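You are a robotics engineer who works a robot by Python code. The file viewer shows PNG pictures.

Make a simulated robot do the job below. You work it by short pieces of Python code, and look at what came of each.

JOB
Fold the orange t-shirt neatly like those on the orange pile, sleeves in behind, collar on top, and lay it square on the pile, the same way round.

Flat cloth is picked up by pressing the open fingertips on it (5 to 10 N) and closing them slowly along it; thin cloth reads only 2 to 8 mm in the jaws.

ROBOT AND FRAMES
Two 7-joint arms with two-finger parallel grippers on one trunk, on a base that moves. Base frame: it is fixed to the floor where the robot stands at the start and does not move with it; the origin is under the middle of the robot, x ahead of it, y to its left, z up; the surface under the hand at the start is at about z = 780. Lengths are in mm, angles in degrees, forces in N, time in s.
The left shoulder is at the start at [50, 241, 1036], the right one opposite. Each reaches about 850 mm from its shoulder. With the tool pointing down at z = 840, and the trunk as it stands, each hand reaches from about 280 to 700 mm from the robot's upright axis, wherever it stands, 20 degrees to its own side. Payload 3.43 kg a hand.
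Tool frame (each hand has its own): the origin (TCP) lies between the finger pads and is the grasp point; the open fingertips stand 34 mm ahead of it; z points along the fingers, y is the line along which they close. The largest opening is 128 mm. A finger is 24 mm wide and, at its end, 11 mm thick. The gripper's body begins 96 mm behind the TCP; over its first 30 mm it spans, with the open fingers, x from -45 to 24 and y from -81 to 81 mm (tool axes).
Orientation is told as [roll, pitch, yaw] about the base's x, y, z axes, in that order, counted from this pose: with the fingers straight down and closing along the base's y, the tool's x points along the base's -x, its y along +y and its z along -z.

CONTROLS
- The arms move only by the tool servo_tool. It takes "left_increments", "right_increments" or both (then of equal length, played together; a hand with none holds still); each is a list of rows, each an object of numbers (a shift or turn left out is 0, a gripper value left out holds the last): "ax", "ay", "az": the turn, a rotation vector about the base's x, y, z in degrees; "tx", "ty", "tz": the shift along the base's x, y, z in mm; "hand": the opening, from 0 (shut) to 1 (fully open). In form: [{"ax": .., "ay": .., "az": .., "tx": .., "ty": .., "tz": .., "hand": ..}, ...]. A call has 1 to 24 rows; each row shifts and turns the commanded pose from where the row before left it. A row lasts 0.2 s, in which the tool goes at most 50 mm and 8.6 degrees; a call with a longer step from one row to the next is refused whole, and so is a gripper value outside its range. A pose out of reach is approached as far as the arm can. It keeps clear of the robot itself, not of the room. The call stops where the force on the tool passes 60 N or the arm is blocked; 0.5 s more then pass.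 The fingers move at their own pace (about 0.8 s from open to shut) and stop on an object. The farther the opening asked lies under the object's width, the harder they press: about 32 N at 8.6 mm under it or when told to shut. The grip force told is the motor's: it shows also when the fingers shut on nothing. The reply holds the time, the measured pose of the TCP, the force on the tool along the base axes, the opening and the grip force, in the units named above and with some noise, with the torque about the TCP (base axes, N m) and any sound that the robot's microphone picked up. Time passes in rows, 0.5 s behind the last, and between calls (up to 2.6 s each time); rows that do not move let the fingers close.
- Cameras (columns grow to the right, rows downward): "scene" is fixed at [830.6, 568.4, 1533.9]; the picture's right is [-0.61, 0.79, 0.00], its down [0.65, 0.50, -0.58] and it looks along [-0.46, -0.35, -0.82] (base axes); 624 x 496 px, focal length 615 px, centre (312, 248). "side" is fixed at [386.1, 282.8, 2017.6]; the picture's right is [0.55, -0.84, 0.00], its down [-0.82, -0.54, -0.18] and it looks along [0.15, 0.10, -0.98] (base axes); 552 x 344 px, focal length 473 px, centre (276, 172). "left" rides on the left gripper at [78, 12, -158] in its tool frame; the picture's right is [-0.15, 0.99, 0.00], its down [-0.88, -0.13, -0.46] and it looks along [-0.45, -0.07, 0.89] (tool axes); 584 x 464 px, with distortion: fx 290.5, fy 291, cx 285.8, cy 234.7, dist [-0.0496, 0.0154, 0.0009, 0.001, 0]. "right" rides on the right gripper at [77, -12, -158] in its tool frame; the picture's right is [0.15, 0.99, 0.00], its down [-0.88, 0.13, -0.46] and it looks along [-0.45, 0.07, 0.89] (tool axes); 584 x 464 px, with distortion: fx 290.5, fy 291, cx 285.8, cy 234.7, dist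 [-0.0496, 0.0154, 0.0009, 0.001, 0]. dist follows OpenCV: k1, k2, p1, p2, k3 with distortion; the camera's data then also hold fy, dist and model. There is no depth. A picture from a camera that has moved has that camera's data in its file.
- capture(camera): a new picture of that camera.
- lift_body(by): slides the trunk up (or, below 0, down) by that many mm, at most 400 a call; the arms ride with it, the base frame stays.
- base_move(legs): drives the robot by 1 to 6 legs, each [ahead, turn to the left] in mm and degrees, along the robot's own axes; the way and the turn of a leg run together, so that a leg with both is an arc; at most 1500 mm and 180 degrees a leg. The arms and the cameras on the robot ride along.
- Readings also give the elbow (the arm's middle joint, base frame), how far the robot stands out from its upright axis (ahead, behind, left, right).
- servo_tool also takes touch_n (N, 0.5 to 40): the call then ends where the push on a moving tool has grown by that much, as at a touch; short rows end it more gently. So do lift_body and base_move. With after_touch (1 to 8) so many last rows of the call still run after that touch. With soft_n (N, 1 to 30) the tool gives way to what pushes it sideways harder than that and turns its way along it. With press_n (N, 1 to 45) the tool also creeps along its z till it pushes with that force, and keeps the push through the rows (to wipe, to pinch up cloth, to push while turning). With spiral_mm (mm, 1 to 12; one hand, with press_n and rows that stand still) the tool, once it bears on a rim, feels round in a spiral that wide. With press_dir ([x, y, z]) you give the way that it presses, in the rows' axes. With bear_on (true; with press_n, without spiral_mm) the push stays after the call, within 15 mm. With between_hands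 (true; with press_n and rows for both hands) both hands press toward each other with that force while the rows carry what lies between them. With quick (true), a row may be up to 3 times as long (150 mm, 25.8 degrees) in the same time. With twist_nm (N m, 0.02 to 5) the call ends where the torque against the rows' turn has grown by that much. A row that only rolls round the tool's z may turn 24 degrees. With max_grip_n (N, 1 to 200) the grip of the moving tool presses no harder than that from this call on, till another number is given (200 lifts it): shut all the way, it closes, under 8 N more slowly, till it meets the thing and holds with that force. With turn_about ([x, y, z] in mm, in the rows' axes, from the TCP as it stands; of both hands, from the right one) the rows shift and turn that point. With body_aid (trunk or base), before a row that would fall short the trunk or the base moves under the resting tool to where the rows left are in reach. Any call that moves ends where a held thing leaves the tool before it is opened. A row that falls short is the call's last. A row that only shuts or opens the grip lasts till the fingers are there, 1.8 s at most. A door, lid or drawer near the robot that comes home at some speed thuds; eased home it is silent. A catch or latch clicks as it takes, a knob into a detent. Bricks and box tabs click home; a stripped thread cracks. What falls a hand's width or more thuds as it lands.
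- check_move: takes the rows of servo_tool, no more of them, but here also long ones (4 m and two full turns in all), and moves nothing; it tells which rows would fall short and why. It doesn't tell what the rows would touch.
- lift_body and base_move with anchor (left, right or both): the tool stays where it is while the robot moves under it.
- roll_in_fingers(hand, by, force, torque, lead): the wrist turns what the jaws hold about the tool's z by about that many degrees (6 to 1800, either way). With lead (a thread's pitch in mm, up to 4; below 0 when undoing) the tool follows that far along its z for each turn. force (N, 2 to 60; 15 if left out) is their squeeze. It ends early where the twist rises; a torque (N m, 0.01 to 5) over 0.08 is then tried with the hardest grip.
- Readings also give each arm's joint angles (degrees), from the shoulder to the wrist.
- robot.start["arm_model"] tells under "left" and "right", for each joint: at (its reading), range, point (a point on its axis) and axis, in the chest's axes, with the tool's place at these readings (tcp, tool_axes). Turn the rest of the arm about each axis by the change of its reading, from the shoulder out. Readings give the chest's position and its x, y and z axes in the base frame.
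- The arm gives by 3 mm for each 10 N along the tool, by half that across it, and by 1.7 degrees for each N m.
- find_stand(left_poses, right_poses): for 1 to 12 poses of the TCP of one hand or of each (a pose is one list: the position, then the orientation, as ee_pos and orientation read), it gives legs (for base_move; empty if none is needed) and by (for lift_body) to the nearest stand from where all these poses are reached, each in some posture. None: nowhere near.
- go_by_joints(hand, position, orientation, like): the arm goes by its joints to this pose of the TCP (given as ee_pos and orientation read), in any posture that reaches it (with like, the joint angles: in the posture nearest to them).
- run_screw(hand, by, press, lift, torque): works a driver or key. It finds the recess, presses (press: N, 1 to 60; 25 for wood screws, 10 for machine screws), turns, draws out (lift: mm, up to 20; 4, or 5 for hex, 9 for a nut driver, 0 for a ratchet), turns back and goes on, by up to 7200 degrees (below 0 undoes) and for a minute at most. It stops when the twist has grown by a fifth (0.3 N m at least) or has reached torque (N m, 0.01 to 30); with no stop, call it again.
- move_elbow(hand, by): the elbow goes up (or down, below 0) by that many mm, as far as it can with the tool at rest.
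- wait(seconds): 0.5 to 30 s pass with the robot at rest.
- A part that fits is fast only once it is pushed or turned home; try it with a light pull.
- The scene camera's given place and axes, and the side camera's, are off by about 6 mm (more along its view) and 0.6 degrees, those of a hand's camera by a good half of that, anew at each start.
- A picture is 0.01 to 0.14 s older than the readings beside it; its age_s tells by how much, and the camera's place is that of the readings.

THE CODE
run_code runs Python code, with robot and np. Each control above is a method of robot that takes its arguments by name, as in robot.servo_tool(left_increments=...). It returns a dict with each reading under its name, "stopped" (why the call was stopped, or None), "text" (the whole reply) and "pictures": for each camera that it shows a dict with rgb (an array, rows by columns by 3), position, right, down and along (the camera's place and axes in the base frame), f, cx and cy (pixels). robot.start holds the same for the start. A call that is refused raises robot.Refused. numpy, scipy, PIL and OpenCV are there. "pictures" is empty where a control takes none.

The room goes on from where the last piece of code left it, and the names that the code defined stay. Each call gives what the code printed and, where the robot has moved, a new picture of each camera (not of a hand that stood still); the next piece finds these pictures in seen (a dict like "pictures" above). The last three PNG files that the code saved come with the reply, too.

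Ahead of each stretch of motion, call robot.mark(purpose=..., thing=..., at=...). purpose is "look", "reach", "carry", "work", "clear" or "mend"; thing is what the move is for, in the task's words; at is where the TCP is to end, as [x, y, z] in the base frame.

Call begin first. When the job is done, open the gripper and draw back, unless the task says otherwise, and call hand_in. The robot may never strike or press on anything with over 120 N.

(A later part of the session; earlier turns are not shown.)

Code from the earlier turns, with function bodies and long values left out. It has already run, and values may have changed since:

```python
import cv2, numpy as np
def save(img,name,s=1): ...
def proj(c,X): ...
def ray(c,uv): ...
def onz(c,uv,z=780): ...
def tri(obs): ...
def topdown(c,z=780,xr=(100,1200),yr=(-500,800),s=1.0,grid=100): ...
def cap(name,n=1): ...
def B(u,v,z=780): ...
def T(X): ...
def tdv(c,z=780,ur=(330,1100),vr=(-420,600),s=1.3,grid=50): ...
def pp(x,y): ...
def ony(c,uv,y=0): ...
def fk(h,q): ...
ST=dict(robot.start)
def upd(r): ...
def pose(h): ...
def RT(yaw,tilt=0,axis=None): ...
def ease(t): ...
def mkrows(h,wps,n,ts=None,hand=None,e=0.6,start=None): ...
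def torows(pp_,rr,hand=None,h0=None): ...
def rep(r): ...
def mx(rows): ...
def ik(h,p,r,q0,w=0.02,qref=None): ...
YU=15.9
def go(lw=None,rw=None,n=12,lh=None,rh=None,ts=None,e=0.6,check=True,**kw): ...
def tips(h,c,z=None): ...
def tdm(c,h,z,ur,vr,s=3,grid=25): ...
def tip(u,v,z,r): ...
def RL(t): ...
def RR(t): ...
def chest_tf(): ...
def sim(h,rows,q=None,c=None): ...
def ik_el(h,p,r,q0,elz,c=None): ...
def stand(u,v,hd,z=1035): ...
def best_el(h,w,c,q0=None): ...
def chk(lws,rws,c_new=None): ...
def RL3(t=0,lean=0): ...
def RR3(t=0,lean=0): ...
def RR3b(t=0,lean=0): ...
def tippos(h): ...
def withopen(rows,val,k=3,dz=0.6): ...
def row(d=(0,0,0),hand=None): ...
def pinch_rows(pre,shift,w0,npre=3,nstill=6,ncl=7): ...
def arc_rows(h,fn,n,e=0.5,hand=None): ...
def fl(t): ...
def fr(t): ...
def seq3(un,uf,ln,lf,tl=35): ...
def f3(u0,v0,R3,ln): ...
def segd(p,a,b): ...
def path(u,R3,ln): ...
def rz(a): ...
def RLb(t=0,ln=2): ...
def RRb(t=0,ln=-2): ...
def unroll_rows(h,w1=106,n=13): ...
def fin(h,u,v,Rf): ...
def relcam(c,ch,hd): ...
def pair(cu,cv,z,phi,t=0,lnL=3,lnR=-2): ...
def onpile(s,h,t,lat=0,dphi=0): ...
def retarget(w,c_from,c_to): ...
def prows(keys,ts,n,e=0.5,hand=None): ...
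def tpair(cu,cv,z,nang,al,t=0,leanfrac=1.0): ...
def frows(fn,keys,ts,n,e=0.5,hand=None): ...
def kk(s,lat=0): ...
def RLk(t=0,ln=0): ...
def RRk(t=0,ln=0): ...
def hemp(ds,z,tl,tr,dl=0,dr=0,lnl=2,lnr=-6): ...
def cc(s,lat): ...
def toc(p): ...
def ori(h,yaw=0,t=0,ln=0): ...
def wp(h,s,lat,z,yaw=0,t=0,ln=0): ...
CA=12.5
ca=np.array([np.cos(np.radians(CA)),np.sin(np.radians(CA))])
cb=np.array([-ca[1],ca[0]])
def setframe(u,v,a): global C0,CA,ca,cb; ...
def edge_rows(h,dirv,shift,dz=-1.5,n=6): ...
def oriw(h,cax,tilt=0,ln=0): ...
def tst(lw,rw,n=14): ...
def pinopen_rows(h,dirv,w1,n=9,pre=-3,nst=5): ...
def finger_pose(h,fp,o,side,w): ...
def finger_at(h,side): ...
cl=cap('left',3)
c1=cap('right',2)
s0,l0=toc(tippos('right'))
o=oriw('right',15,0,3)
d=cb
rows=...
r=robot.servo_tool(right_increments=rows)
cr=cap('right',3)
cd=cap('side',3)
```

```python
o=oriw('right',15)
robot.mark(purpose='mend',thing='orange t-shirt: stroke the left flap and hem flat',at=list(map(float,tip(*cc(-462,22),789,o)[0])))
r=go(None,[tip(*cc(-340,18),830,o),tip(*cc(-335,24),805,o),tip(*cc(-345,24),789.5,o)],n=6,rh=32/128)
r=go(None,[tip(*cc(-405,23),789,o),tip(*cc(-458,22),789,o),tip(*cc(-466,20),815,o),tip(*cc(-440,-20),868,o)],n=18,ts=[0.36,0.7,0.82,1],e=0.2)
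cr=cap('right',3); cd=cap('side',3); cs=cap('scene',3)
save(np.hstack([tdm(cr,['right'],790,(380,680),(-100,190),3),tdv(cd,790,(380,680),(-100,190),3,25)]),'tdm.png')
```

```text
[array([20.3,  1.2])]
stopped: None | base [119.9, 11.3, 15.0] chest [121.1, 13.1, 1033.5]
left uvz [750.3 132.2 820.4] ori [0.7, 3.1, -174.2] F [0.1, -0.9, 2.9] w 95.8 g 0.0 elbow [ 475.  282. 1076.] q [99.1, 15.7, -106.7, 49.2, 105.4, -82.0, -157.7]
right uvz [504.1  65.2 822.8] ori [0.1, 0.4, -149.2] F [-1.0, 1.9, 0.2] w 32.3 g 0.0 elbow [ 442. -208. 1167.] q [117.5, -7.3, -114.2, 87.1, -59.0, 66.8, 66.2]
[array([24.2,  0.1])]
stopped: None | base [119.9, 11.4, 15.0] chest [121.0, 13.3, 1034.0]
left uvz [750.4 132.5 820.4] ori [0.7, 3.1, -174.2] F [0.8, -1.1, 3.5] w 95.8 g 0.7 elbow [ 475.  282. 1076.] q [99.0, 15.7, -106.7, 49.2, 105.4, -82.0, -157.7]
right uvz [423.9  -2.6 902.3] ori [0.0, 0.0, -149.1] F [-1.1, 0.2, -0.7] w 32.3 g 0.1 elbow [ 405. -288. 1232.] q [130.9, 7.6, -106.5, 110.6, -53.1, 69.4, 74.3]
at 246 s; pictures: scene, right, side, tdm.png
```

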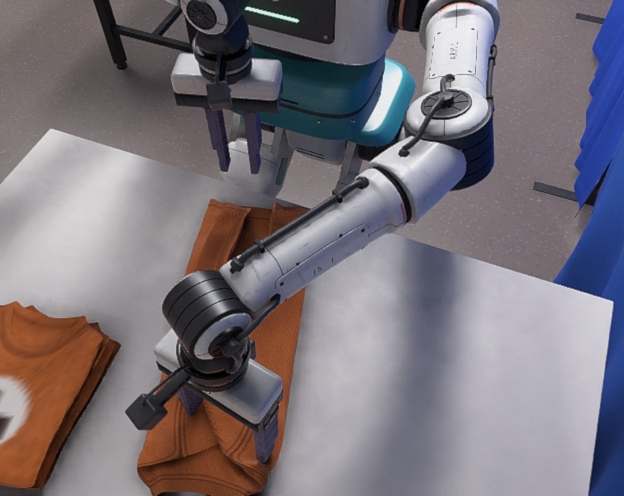

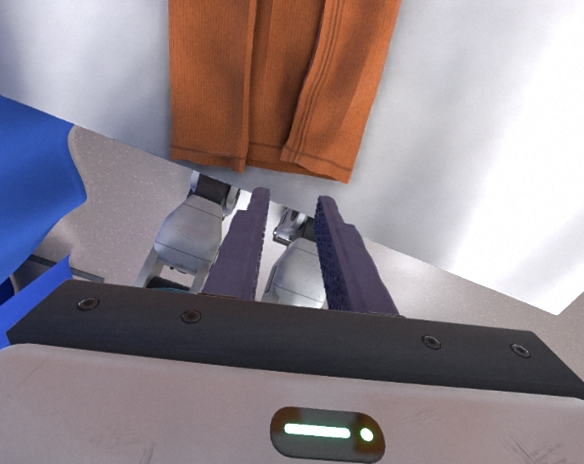

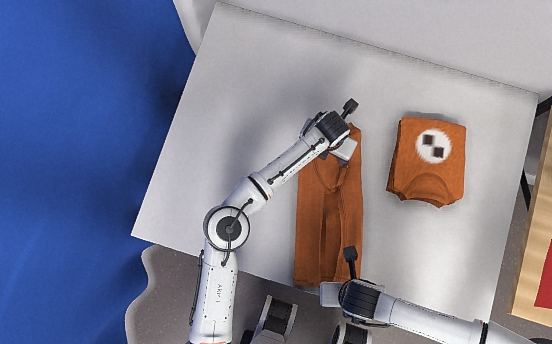

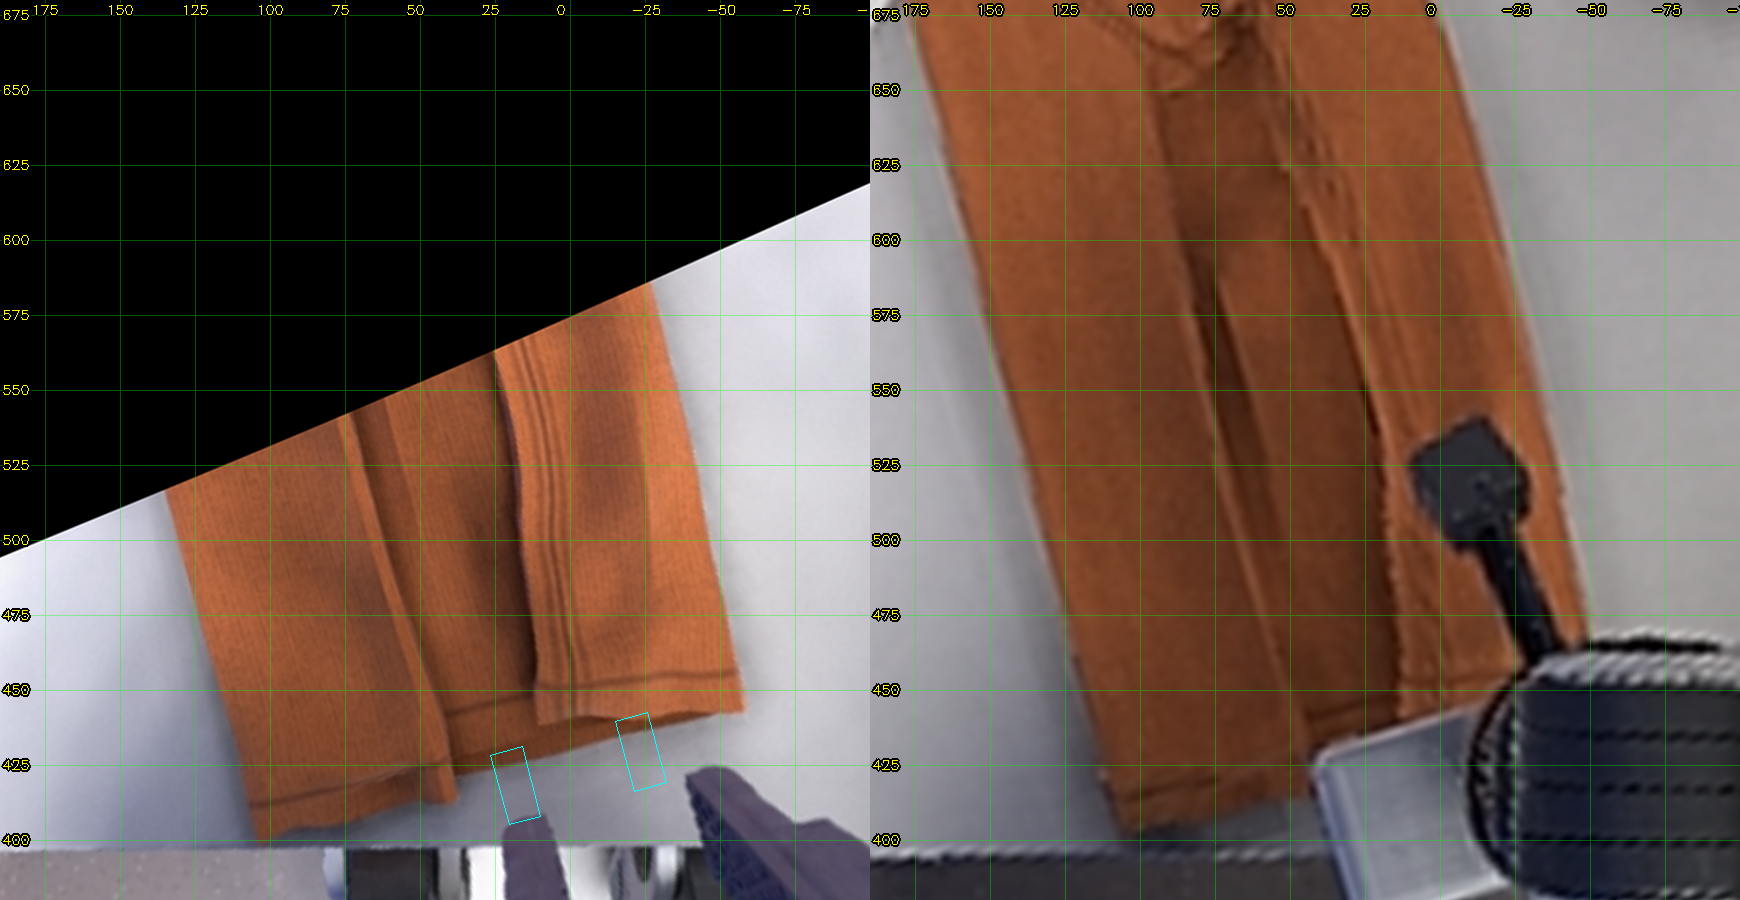

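```python
HS=63
def pr_(s,z,t,lat=0,lnl=4,lnr=-4): return wp('left',s,lat+HS,z,0,t,lnl),wp('right',s,lat-HS,z,0,t,lnr)
def ck(ws,st): return chk([w[0] for w in ws],[w[1] for w in ws],st)[:420]
print(ck([pr_(-412,860,0),pr_(-412,785,0),pr_(-380,880,0),pr_(-300,940,0)],None))
for st in [(236,-21,0),(230,-15,4),(228,-30,-6)]:
    S_=stand(*st); print(st)
    print(' G4',ck([pr_(-190,945,0),pr_(-120,890,-3),pr_(-85,815,-5)],S_))
    print(' G5p',ck([pr_(-57,850,3),pr_(-57,789,3),pr_(-120,930,15),pr_(-180,1030,30)],S_))
    print(' lay',ck([pr_(-180,1040,35),onpile(150,230,45),onpile(225,200,52),onpile(150,130,55),onpile(60,25,55)],S_))
```

```text
every row is in reach
(236, -21, 0)
 G4 every row is in reach
 G5p every row is in reach
 lay every row is in reach
(230, -15, 4)
 G4 every row is in reach
 G5p every row is in reach
 lay every row is in reach
(228, -30, -6)
 G4 right hand would fall short: row 2, 3 (row 2: the arm would meet the robot's body; short by 23.0 mm and 1.0 degrees; no clear posture reaches the last pose from here; it does with the base 100.0 mm ahead and 0.0 to the left; it does with the tool turned by [17.0, -24.0, -2.0] degrees about the base axes; with body_aid the robot looks for a place from which the rows are in reach)
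 G5p right hand would fall short: row 1, 2, 3 (row 1: the arm would meet the robot's body; short by 48.0 mm and 14.0 degrees; another posture of the arm reaches the last pose; with body_aid the robot looks for a place from which the rows are in reach)
 lay every row is in reach
at 246 s; pictures: scene, side
```

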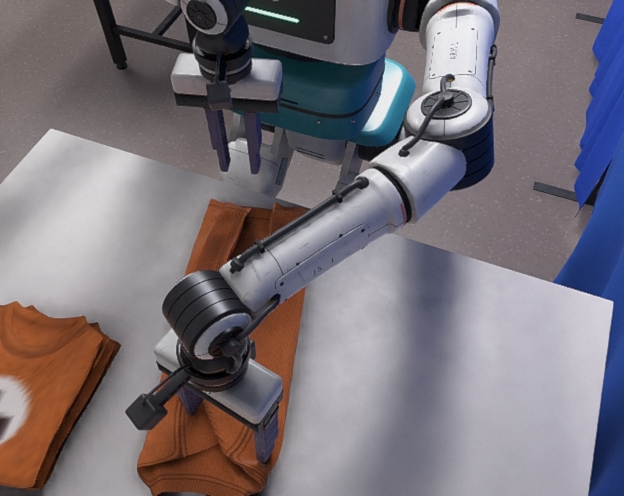

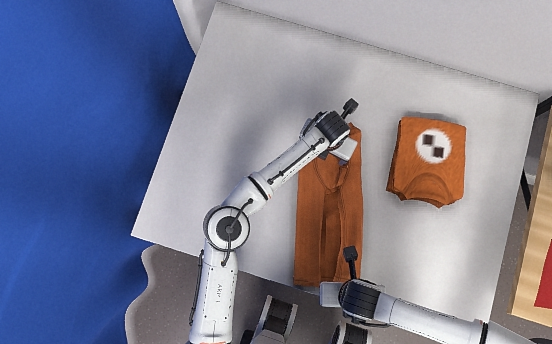

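```python
robot.mark(purpose='reach',thing='orange t-shirt: hem corners',at=list(map(float,pr_(-411,785,0)[0][0])))
p=tippos('left')
lw=[tip(p[0]-2,p[1],830,oriw('left',-8,3,0)),tip(640,150,885,oriw('left',35,0,0)),tip(*cc(-385,72),868,oriw('left',95,0,0)),wp('left',-411,HS,832,0,0,4)]
rw=[tip(432,-14,872,oriw('right',-2)),tip(452,-40,868,oriw('right',-50)),wp('right',-411,-HS-3,850,0,0,-4),wp('right',-411,-HS,832,0,0,-4)]
r=go(lw,rw,n=22,ts=[0.13,0.45,0.8,1],e=0.3,lh=[96/128]*3+list(np.linspace(90,33,8)/128)+[33/128]*11,rh=33/128)
cl=cap('left',3); cr=cap('right',3); cs=cap('scene',4); cd=cap('side',4)
save(np.hstack([tdm(cl,['left'],788,(380,540),(0,150),5),tdm(cr,['right'],788,(380,540),(-90,60),5)]),'tdm.png')
save(np.hstack([tdv(cs,790,(480,890),(-70,240),2.6,25),tdv(cd,790,(480,890),(-70,240),2.6,25)]),'td.png')
```

```text
[array([35.1,  9. ]), array([5.9, 7.8])]
Traceback (most recent call last):
  File "code106", line 6, in <module>
    r=go(lw,rw,n=22,ts=[0.13,0.45,0.8,1],e=0.3,lh=[96/128]*3+list(np.linspace(90,33,8)/128)+[33/128]*11,rh=33/128)
  File "code11", line 12, in go
    r=robot.servo_tool(**a,**kw); rep(r); return r
Refused: row 11 steps farther than a row can; nothing moved
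at 246 s; pictures: scene, side
```

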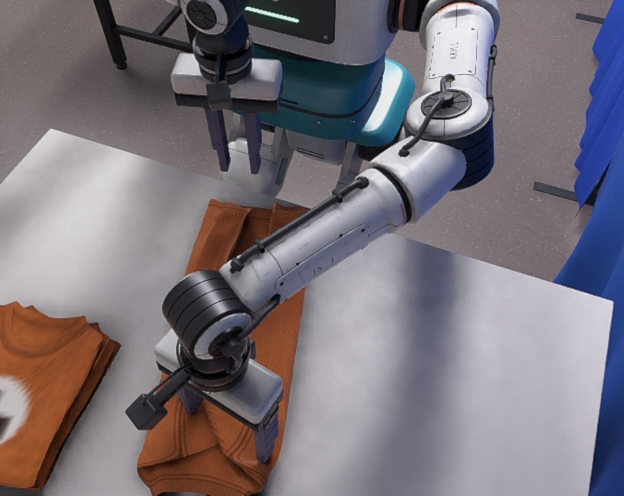

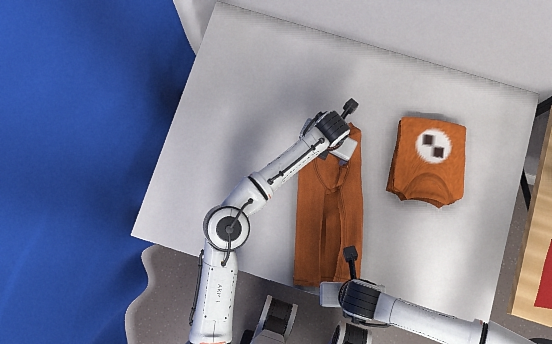

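```python
r=go(lw,rw,n=24,ts=[0.13,0.45,0.8,1],e=0.3,lh=[96/128]*3+list(np.linspace(90,33,8)/128)+[33/128]*13,rh=33/128)
cl=cap('left',3); cr=cap('right',3); cs=cap('scene',4); cd=cap('side',4)
save(np.hstack([tdm(cl,['left'],788,(380,540),(0,150),5),tdm(cr,['right'],788,(380,540),(-90,60),5)]),'tdm.png')
save(np.hstack([tdv(cs,790,(480,890),(-70,240),2.6,25),tdv(cd,790,(480,890),(-70,240),2.6,25)]),'td.png')
```

```text
[array([32.3,  8.2]), array([5.4, 7.1])]
stopped: None | base [119.9, 11.3, 15.0] chest [121.3, 13.3, 1033.5]
left uvz [430.5  87.7 864.6] ori [-0.4, -3.9, -59.1] F [1.1, 1.7, 0.6] w 33.1 g 0.0 elbow [ 382.  386. 1192.] q [129.4, 36.4, -115.5, 131.4, 114.0, -66.6, 9.6]
right uvz [464.5 -37.8 865.1] ori [0.1, -3.9, 121.1] F [0.5, 0.8, 0.3] w 32.3 g 0.1 elbow [ 373. -286. 1265.] q [140.5, 6.8, -128.1, 112.2, -40.4, 51.0, 143.7]
at 251 s; pictures: scene, right, left, side, tdm.png, td.png
```

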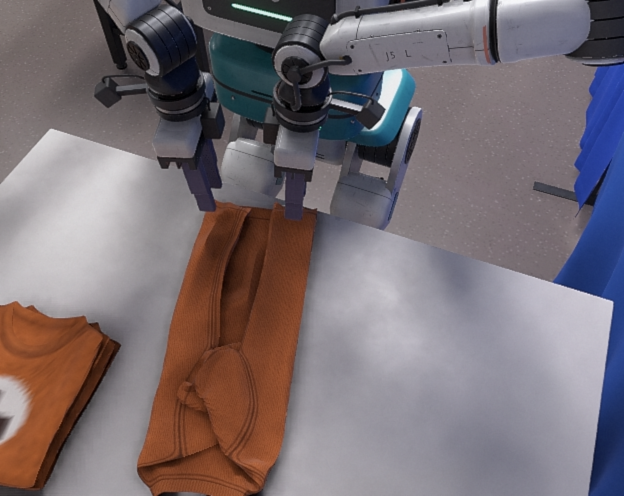

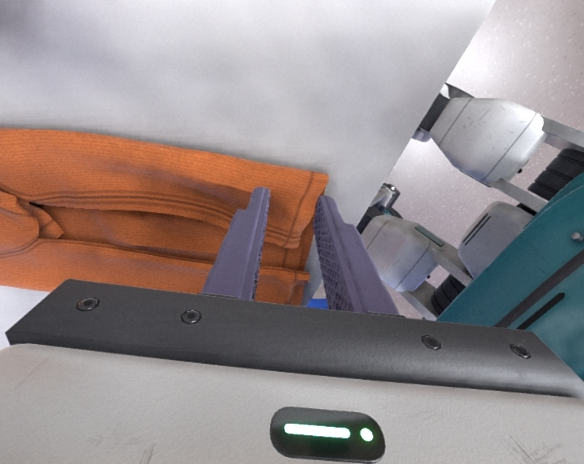

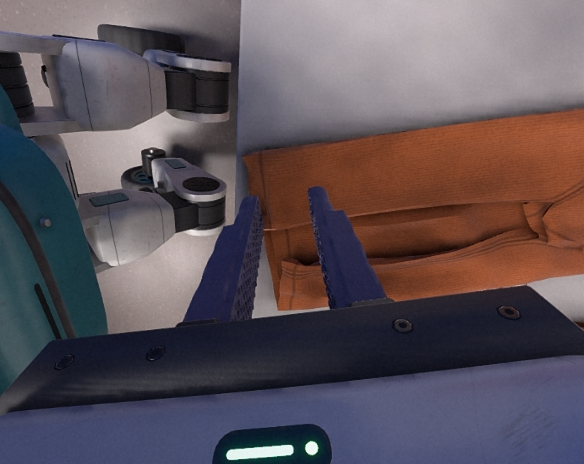

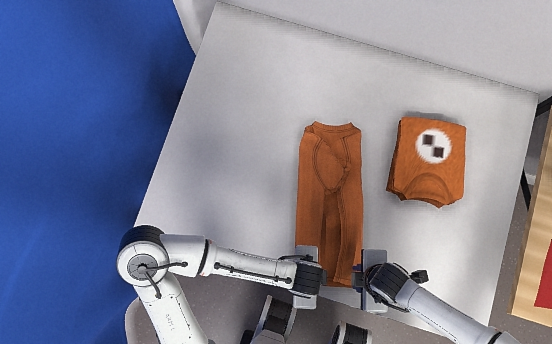

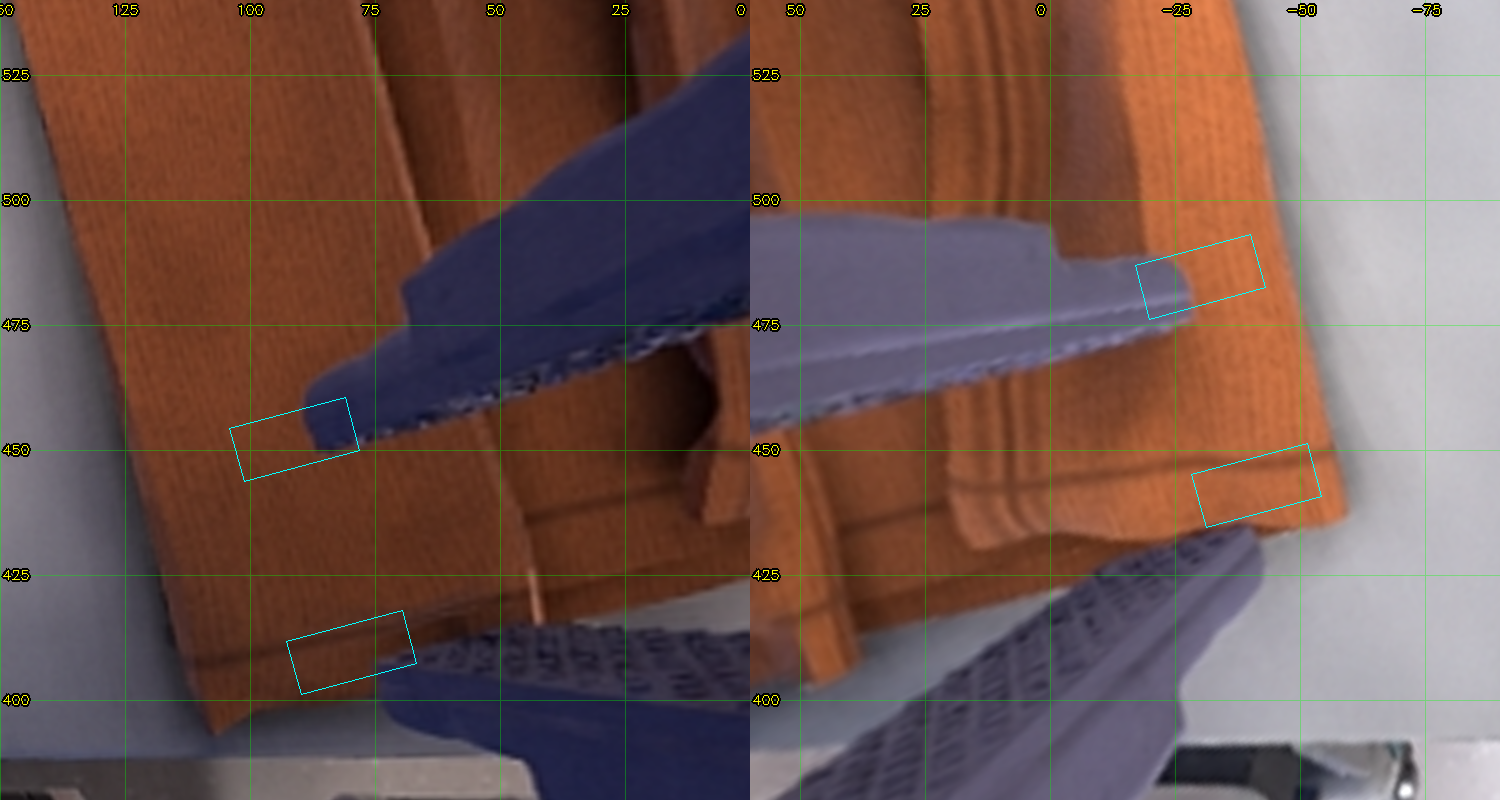

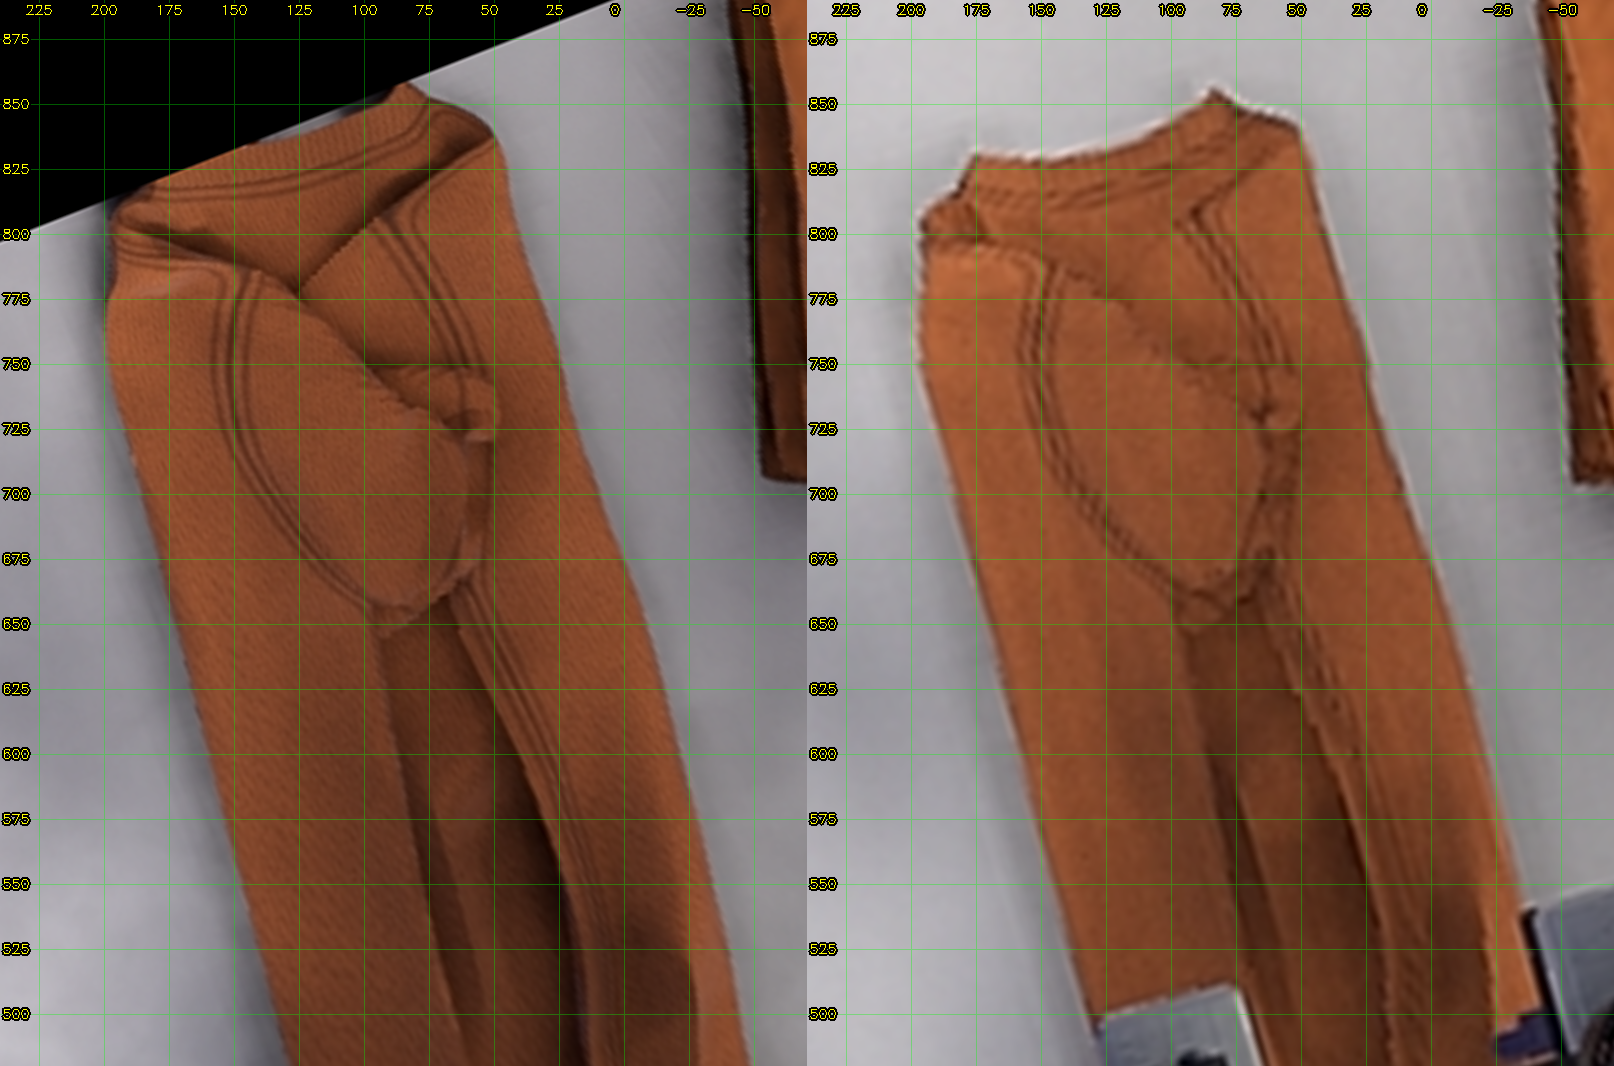

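```python
setframe(843,135,15)
r=go([wp('left',-411,HS+2,808,0,0,4),wp('left',-411,HS+2,791,0,0,4)],[wp('right',-413,-HS+1,808,0,0,-4),wp('right',-413,-HS+1,791,0,0,-4)],n=5)
rows=pinch_rows((0,0,-5),(13*ca[0],13*ca[1],0),33/128,npre=2,nstill=6,ncl=6)
r=robot.servo_tool(left_increments=rows,right_increments=rows,press_n=8); rep(r)
print(tippos('left'),tippos('right'),toc(tippos('left')),toc(tippos('right')))
cl=cap('left',2); cr=cap('right',2); cs=cap('scene',2)
save(np.hstack([cl['rgb'][80:330,150:480],cr['rgb'][80:330,100:430]]),'hands.png',2.5)
```

```text
[array([10.2,  0.2]), array([10.4,  0.1])]
stopped: None | base [119.9, 11.4, 15.0] chest [121.3, 13.3, 1034.1]
left uvz [428.4  93.7 824.3] ori [0.0, -3.8, -59.2] F [0.3, 0.4, -0.8] w 33.1 g 0.0 elbow [ 394.  383. 1180.] q [125.9, 35.5, -120.6, 134.0, 105.7, -61.6, 13.1]
right uvz [460.5 -34.  825.4] ori [-0.1, -4.3, 120.8] F [-0.5, -0.8, 0.5] w 32.3 g 0.0 elbow [ 386. -267. 1254.] q [137.6, 3.1, -131.3, 114.0, -43.5, 43.5, 146.7]
stopped: None | base [119.9, 11.3, 15.0] chest [120.4, 12.8, 1034.1]
left uvz [440.1  96.3 817.8] ori [0.4, -4.3, -59.4] F [-0.9, -1.8, 8.1] w 6.5 g 14.7 elbow [ 397.  386. 1172.] q [124.3, 36.2, -121.4, 132.3, 103.9, -61.4, 11.3]
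right uvz [472.5 -30.3 818. ] ori [-0.1, -4.6, 120.9] F [-2.0, -0.3, 8.2] w 3.8 g 31.8 elbow [ 395. -264. 1245.] q [135.3, 2.5, -132.1, 111.2, -43.8, 43.7, 145.1]
[440.99970807  93.90329294 783.89653168] [471.8273955  -27.64907131 784.10956975] [-398.93907463   64.34896096] [-400.62188203  -61.04039954]
at 256 s; pictures: scene, right, left, side, hands.png
```

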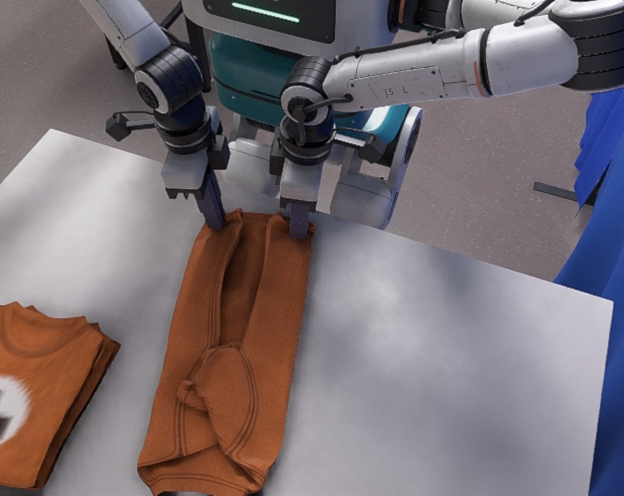

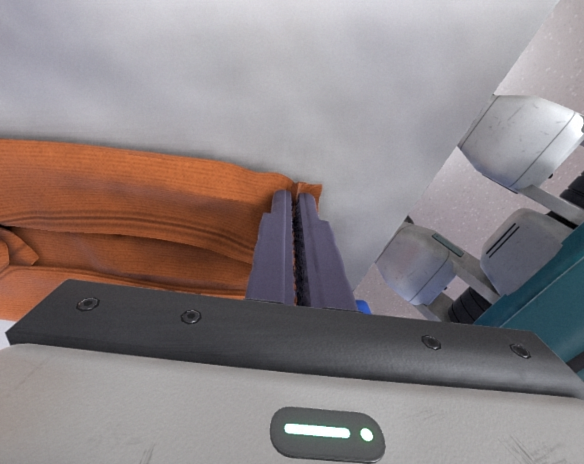

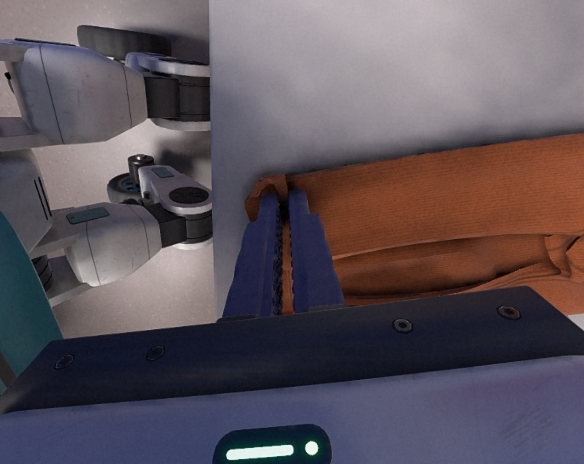

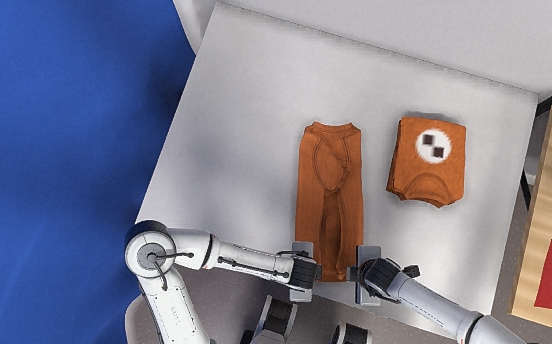

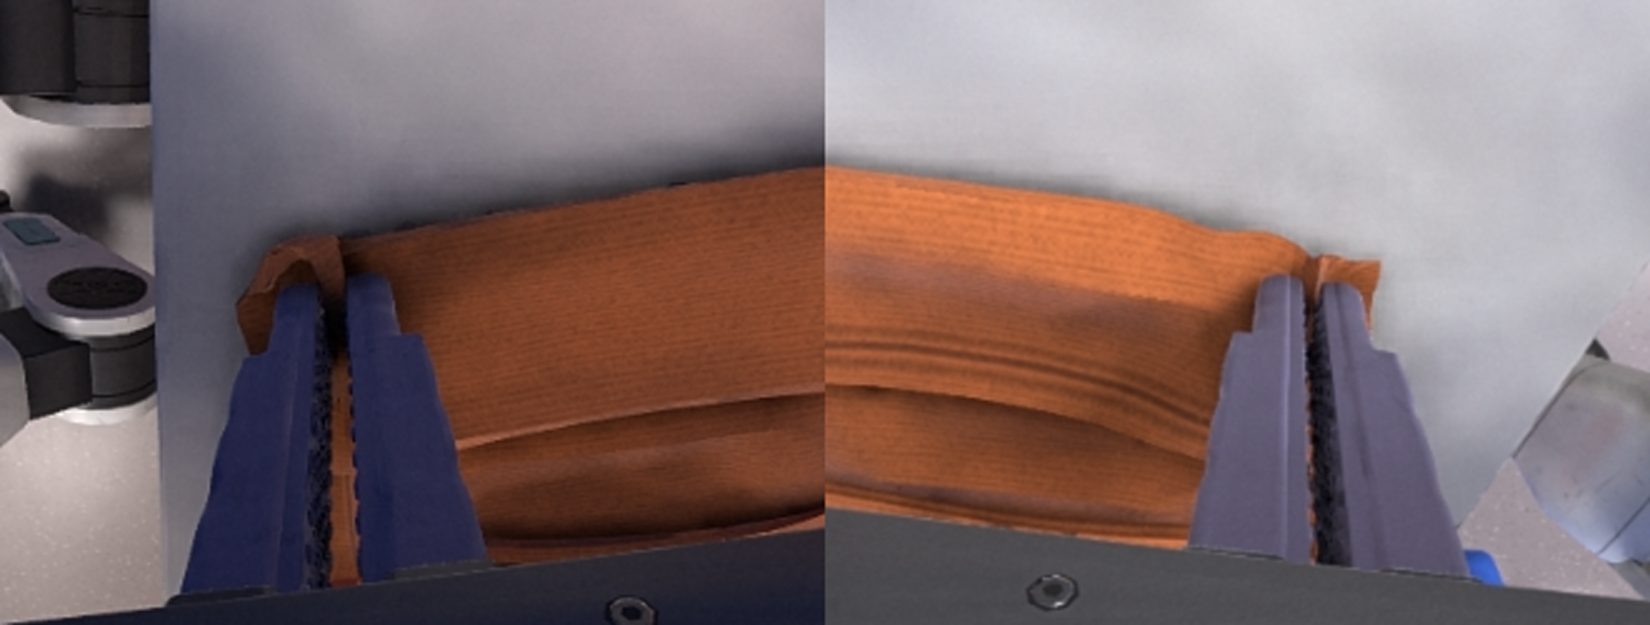

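```python
HS=62.7
def pr2(s,lat,z,t,dphi=0,lnl=4,lnr=-4):
    c=cc(s,lat); a=np.radians(CA+dphi); b=np.array([-np.sin(a),np.cos(a)])*HS
    return tip(c[0]+b[0],c[1]+b[1],z,ori('left',dphi,t,lnl)),tip(c[0]-b[0],c[1]-b[1],z,ori('right',dphi,t,lnr))
robot.mark(purpose='work',thing='orange t-shirt: fold the hem up to the shoulders',at=list(map(float,pr2(-82,0,812,-5)[0][0])))
keys=[(-400,1.6,784,0,0),(-396,1,822,0,0),(-366,0,882,0,-0.5),(-318,-3,923,0,-1.5),(-276,-6,937,0,-2.5)]
L,Rr=frows(lambda s,l,z,t,dp:pr2(s,l,z,t,dp),keys,[0,0.2,0.52,0.8,1],13)
print(mx(L),mx(Rr),robot.check_move(left_increments=L,right_increments=Rr)['text'])
r=robot.servo_tool(left_increments=L,right_increments=Rr); rep(r)
cs=cap('scene',2); save(cs['rgb'][150:,60:420],'sc.png',3)
```

```text
(np.float64(21.855317187419438), np.float64(0.5680059522458386)) (np.float64(21.40418016951765), np.float64(0.6082761779114845)) every row is in reach
stopped: None | base [119.9, 11.4, 15.0] chest [121.4, 13.4, 1034.6]
left uvz [564.8 122.3 967.6] ori [0.1, -3.5, -61.3] F [0.5, 0.2, -1.4] w 6.1 g 13.8 elbow [ 386.  380. 1196.] q [129.1, 35.1, -110.9, 97.9, 122.4, -86.1, -19.8]
right uvz [592.6  -6.3 967.6] ori [0.2, -3.9, 118.5] F [-0.2, -0.2, 0.8] w 3.8 g 32.4 elbow [ 402. -247. 1238.] q [133.0, -0.2, -124.4, 70.7, -34.4, 78.1, 128.3]
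at 260 s; pictures: scene, right, left, side, sc.png
```

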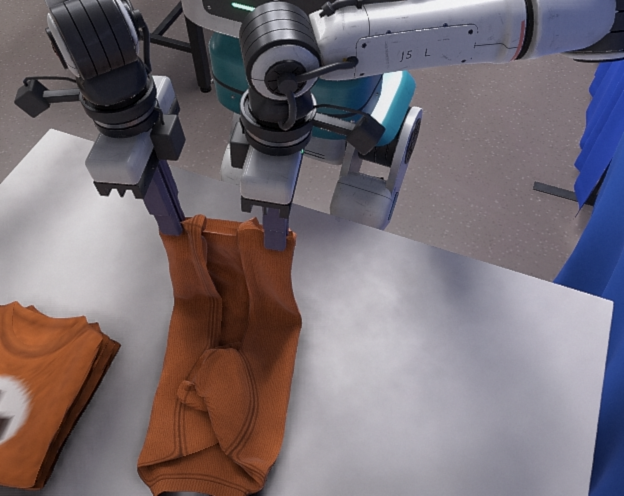

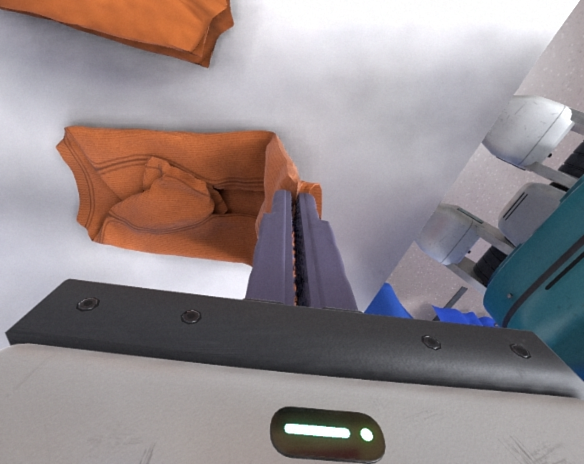

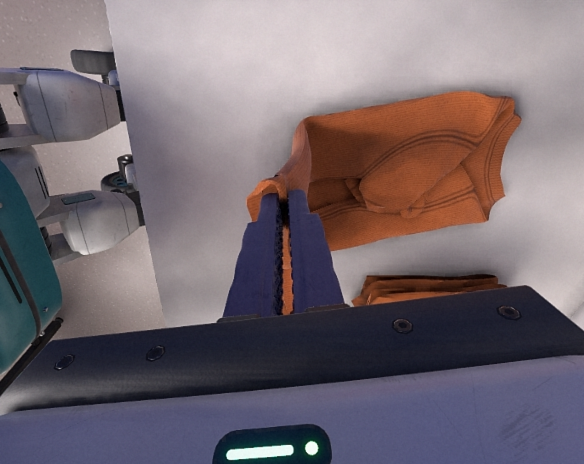

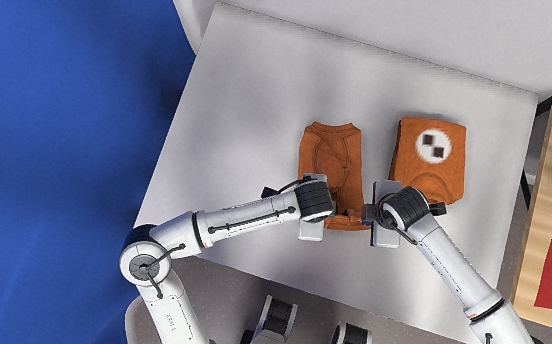

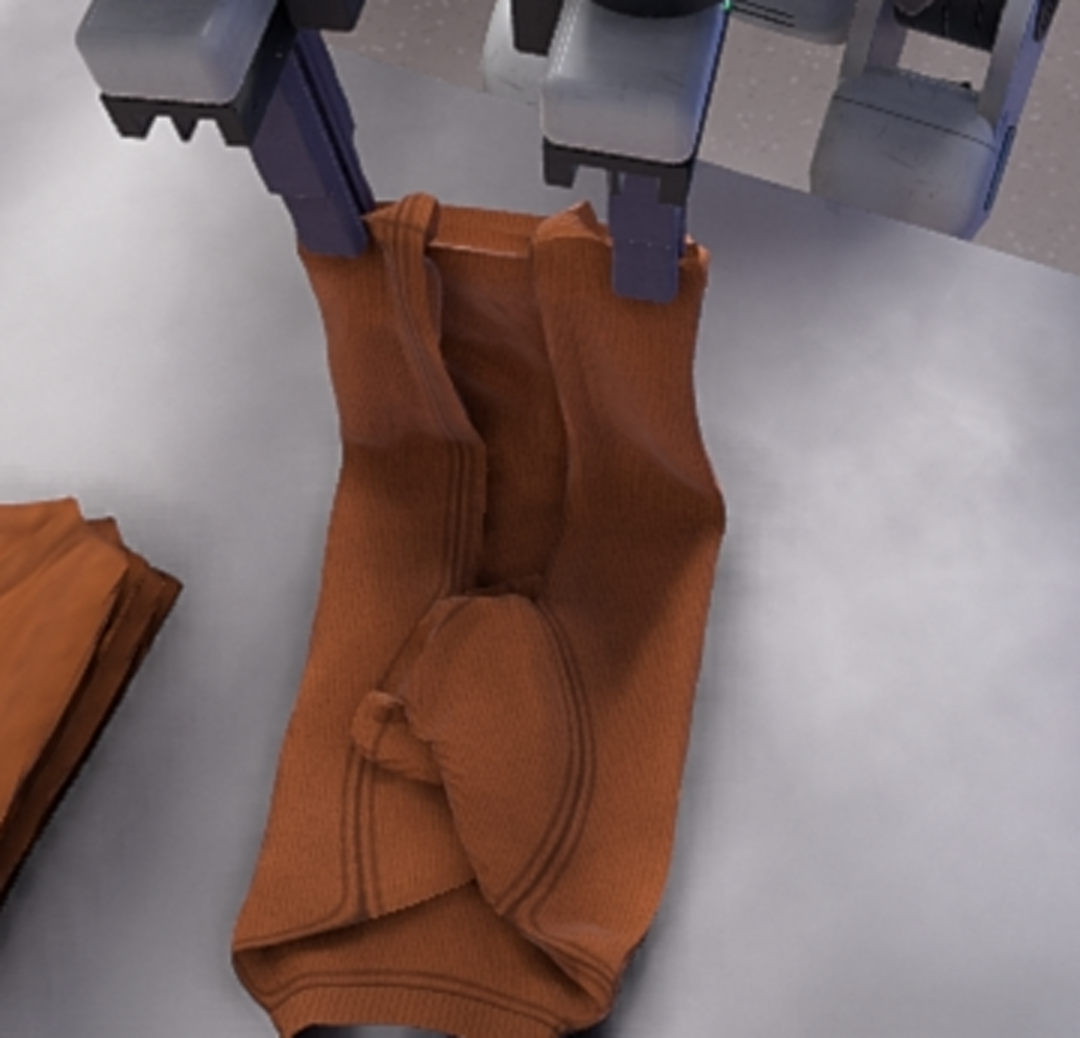

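```python
r=robot.base_move(legs=[[111,4.8]]); rep(r)
print(T([ST['robot x, y, heading'][0],ST['robot x, y, heading'][1],0]),ST['robot x, y, heading'][2]-YU)
print(toc(tippos('left')),toc(tippos('right')),tippos('left'),tippos('right'))
cl=cap('left',3); cr=cap('right',3); cs=cap('scene',3); cd=cap('side',3)
save(np.hstack([tdv(cl,790,(560,890),(-70,240),2.6,25),tdv(cr,790,(560,890),(-70,240),2.6,25)]),'td.png')
```

```text
stopped: None | base [225.5, 43.4, 19.8] chest [225.7, 46.0, 1034.6]
left uvz [660.8 161.4 967.5] ori [-0.1, -3.6, -56.6] F [0.4, 0.0, -1.2] w 6.1 g 13.8 elbow [ 461.  404. 1195.] q [128.9, 35.2, -110.8, 97.8, 122.5, -86.2, -19.9]
right uvz [699.1  36.  967.9] ori [0.1, -3.9, 123.2] F [0.3, 0.8, 0.6] w 3.8 g 31.5 elbow [ 529. -220. 1238.] q [133.0, -0.3, -124.4, 70.7, -34.4, 78.0, 128.4]
[228.76249539 -20.03823098   0.        ] 3.9000000000000004
[-169.1045036    70.55932302] [-164.73711018  -56.03405742] [661.39549603 159.38760624 933.56714292] [698.37885197  38.23815523 933.97878618]
at 261 s; pictures: scene, right, left, side, td.png
```

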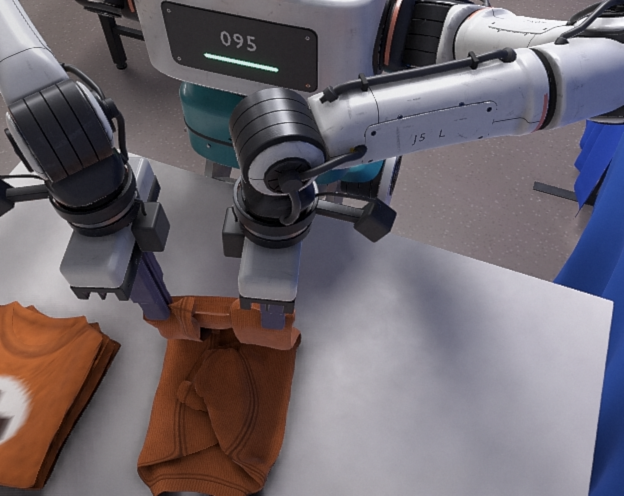

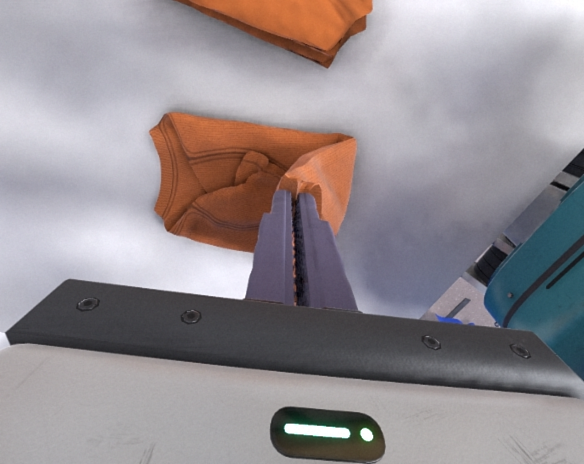

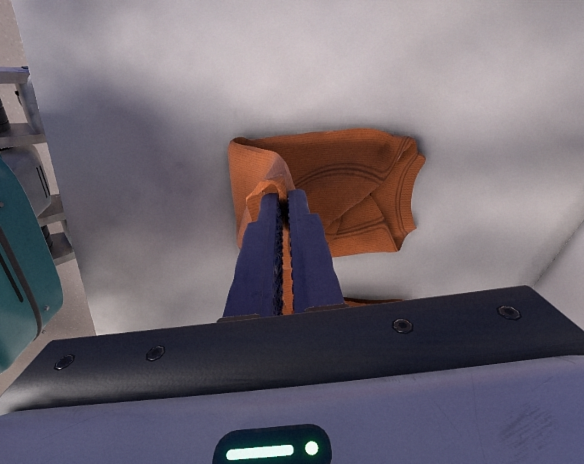

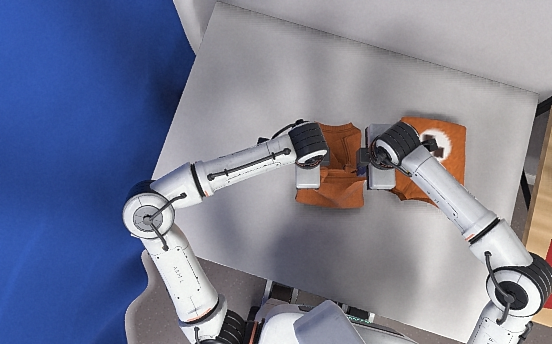

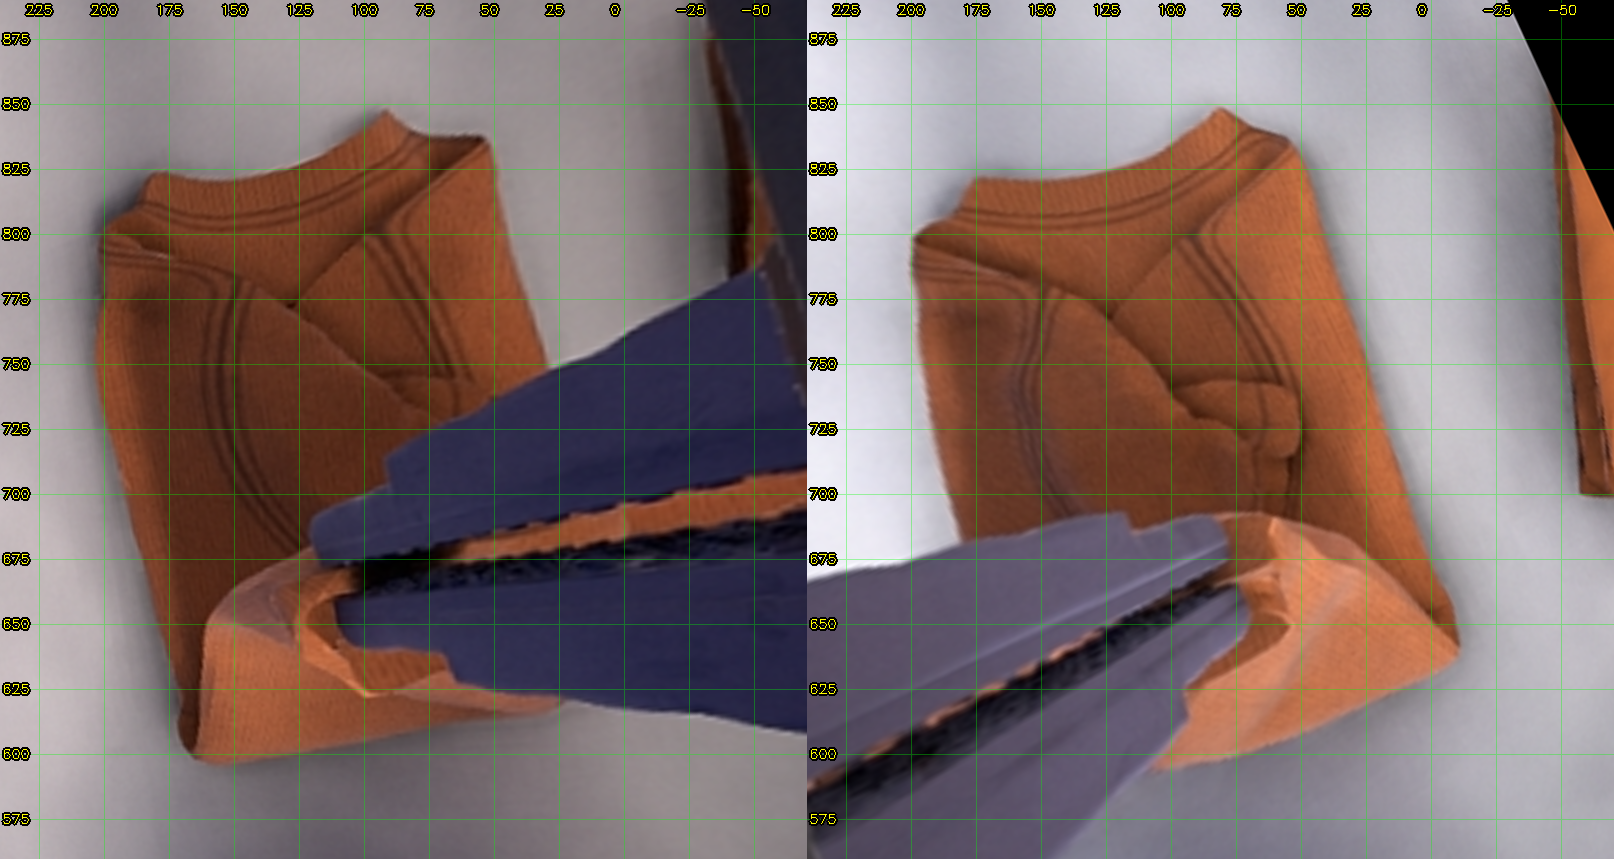

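```python
setframe(836,134,15); a_=toc(tippos('left')); b_=toc(tippos('right')); m=(a_+b_)/2; print(a_,b_,m)
keys=[(m[0],m[1],934,0,2.0),(-122,3,900,-2,1),(-92,2,855,-4,0),(-79,2,818,-5,0)]
L,Rr=frows(lambda s,l,z,t,dp:pr2(s,l,z,t,dp),keys,[0,0.35,0.7,1],10)
t=robot.check_move(left_increments=L,right_increments=Rr)['text']; print(mx(L),mx(Rr),t)
if 'every row' in t:
    r=robot.servo_tool(left_increments=L,right_increments=Rr); rep(r)
cl=cap('left',3); cr=cap('right',3); cs=cap('scene',3); cd=cap('side',3)
save(np.hstack([tdv(cl,795,(560,890),(-70,240),2.6,25),tdv(cr,795,(560,890),(-70,240),2.6,25)]),'td.png')
save(np.hstack([tdv(cs,795,(560,890),(-70,240),2.6,25),tdv(cd,795,(560,890),(-70,240),2.6,25)]),'td2.png')
print(toc(tippos('left')),toc(tippos('right')),tippos('left'),tippos('right'))
```

```text
[-162.08420377   69.71351553] [-157.71681035  -56.87986491] [-159.90050706    6.41682531]
(np.float64(20.148725034667642), np.float64(0.8742451035975494)) (np.float64(19.69359706152496), np.float64(0.9139638610736577)) every row is in reach
stopped: None | base [225.9, 43.6, 19.8] chest [226.2, 46.2, 1034.1]
left uvz [745.7 179.5 852.1] ori [-4.8, -4.3, -58.8] F [-1.5, -0.4, 0.4] w 5.3 g 31.7 elbow [ 519.  377. 1126.] q [110.9, 28.6, -114.2, 77.8, 117.4, -80.3, -36.2]
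right uvz [779.3  53.7 852.1] ori [4.9, -3.7, 120.6] F [-0.2, 1.0, -0.8] w 3.8 g 31.6 elbow [ 581. -157. 1112.] q [107.1, -11.3, -123.7, 37.8, -44.6, 85.2, 119.8]
[-78.28639446  64.7425698 ] [-78.44255352 -60.73718863] [743.62453965 176.27451037 818.31461259] [775.95025284  55.02995409 818.2948699 ]
at 264 s; pictures: scene, right, left, side, td.png, td2.png
```

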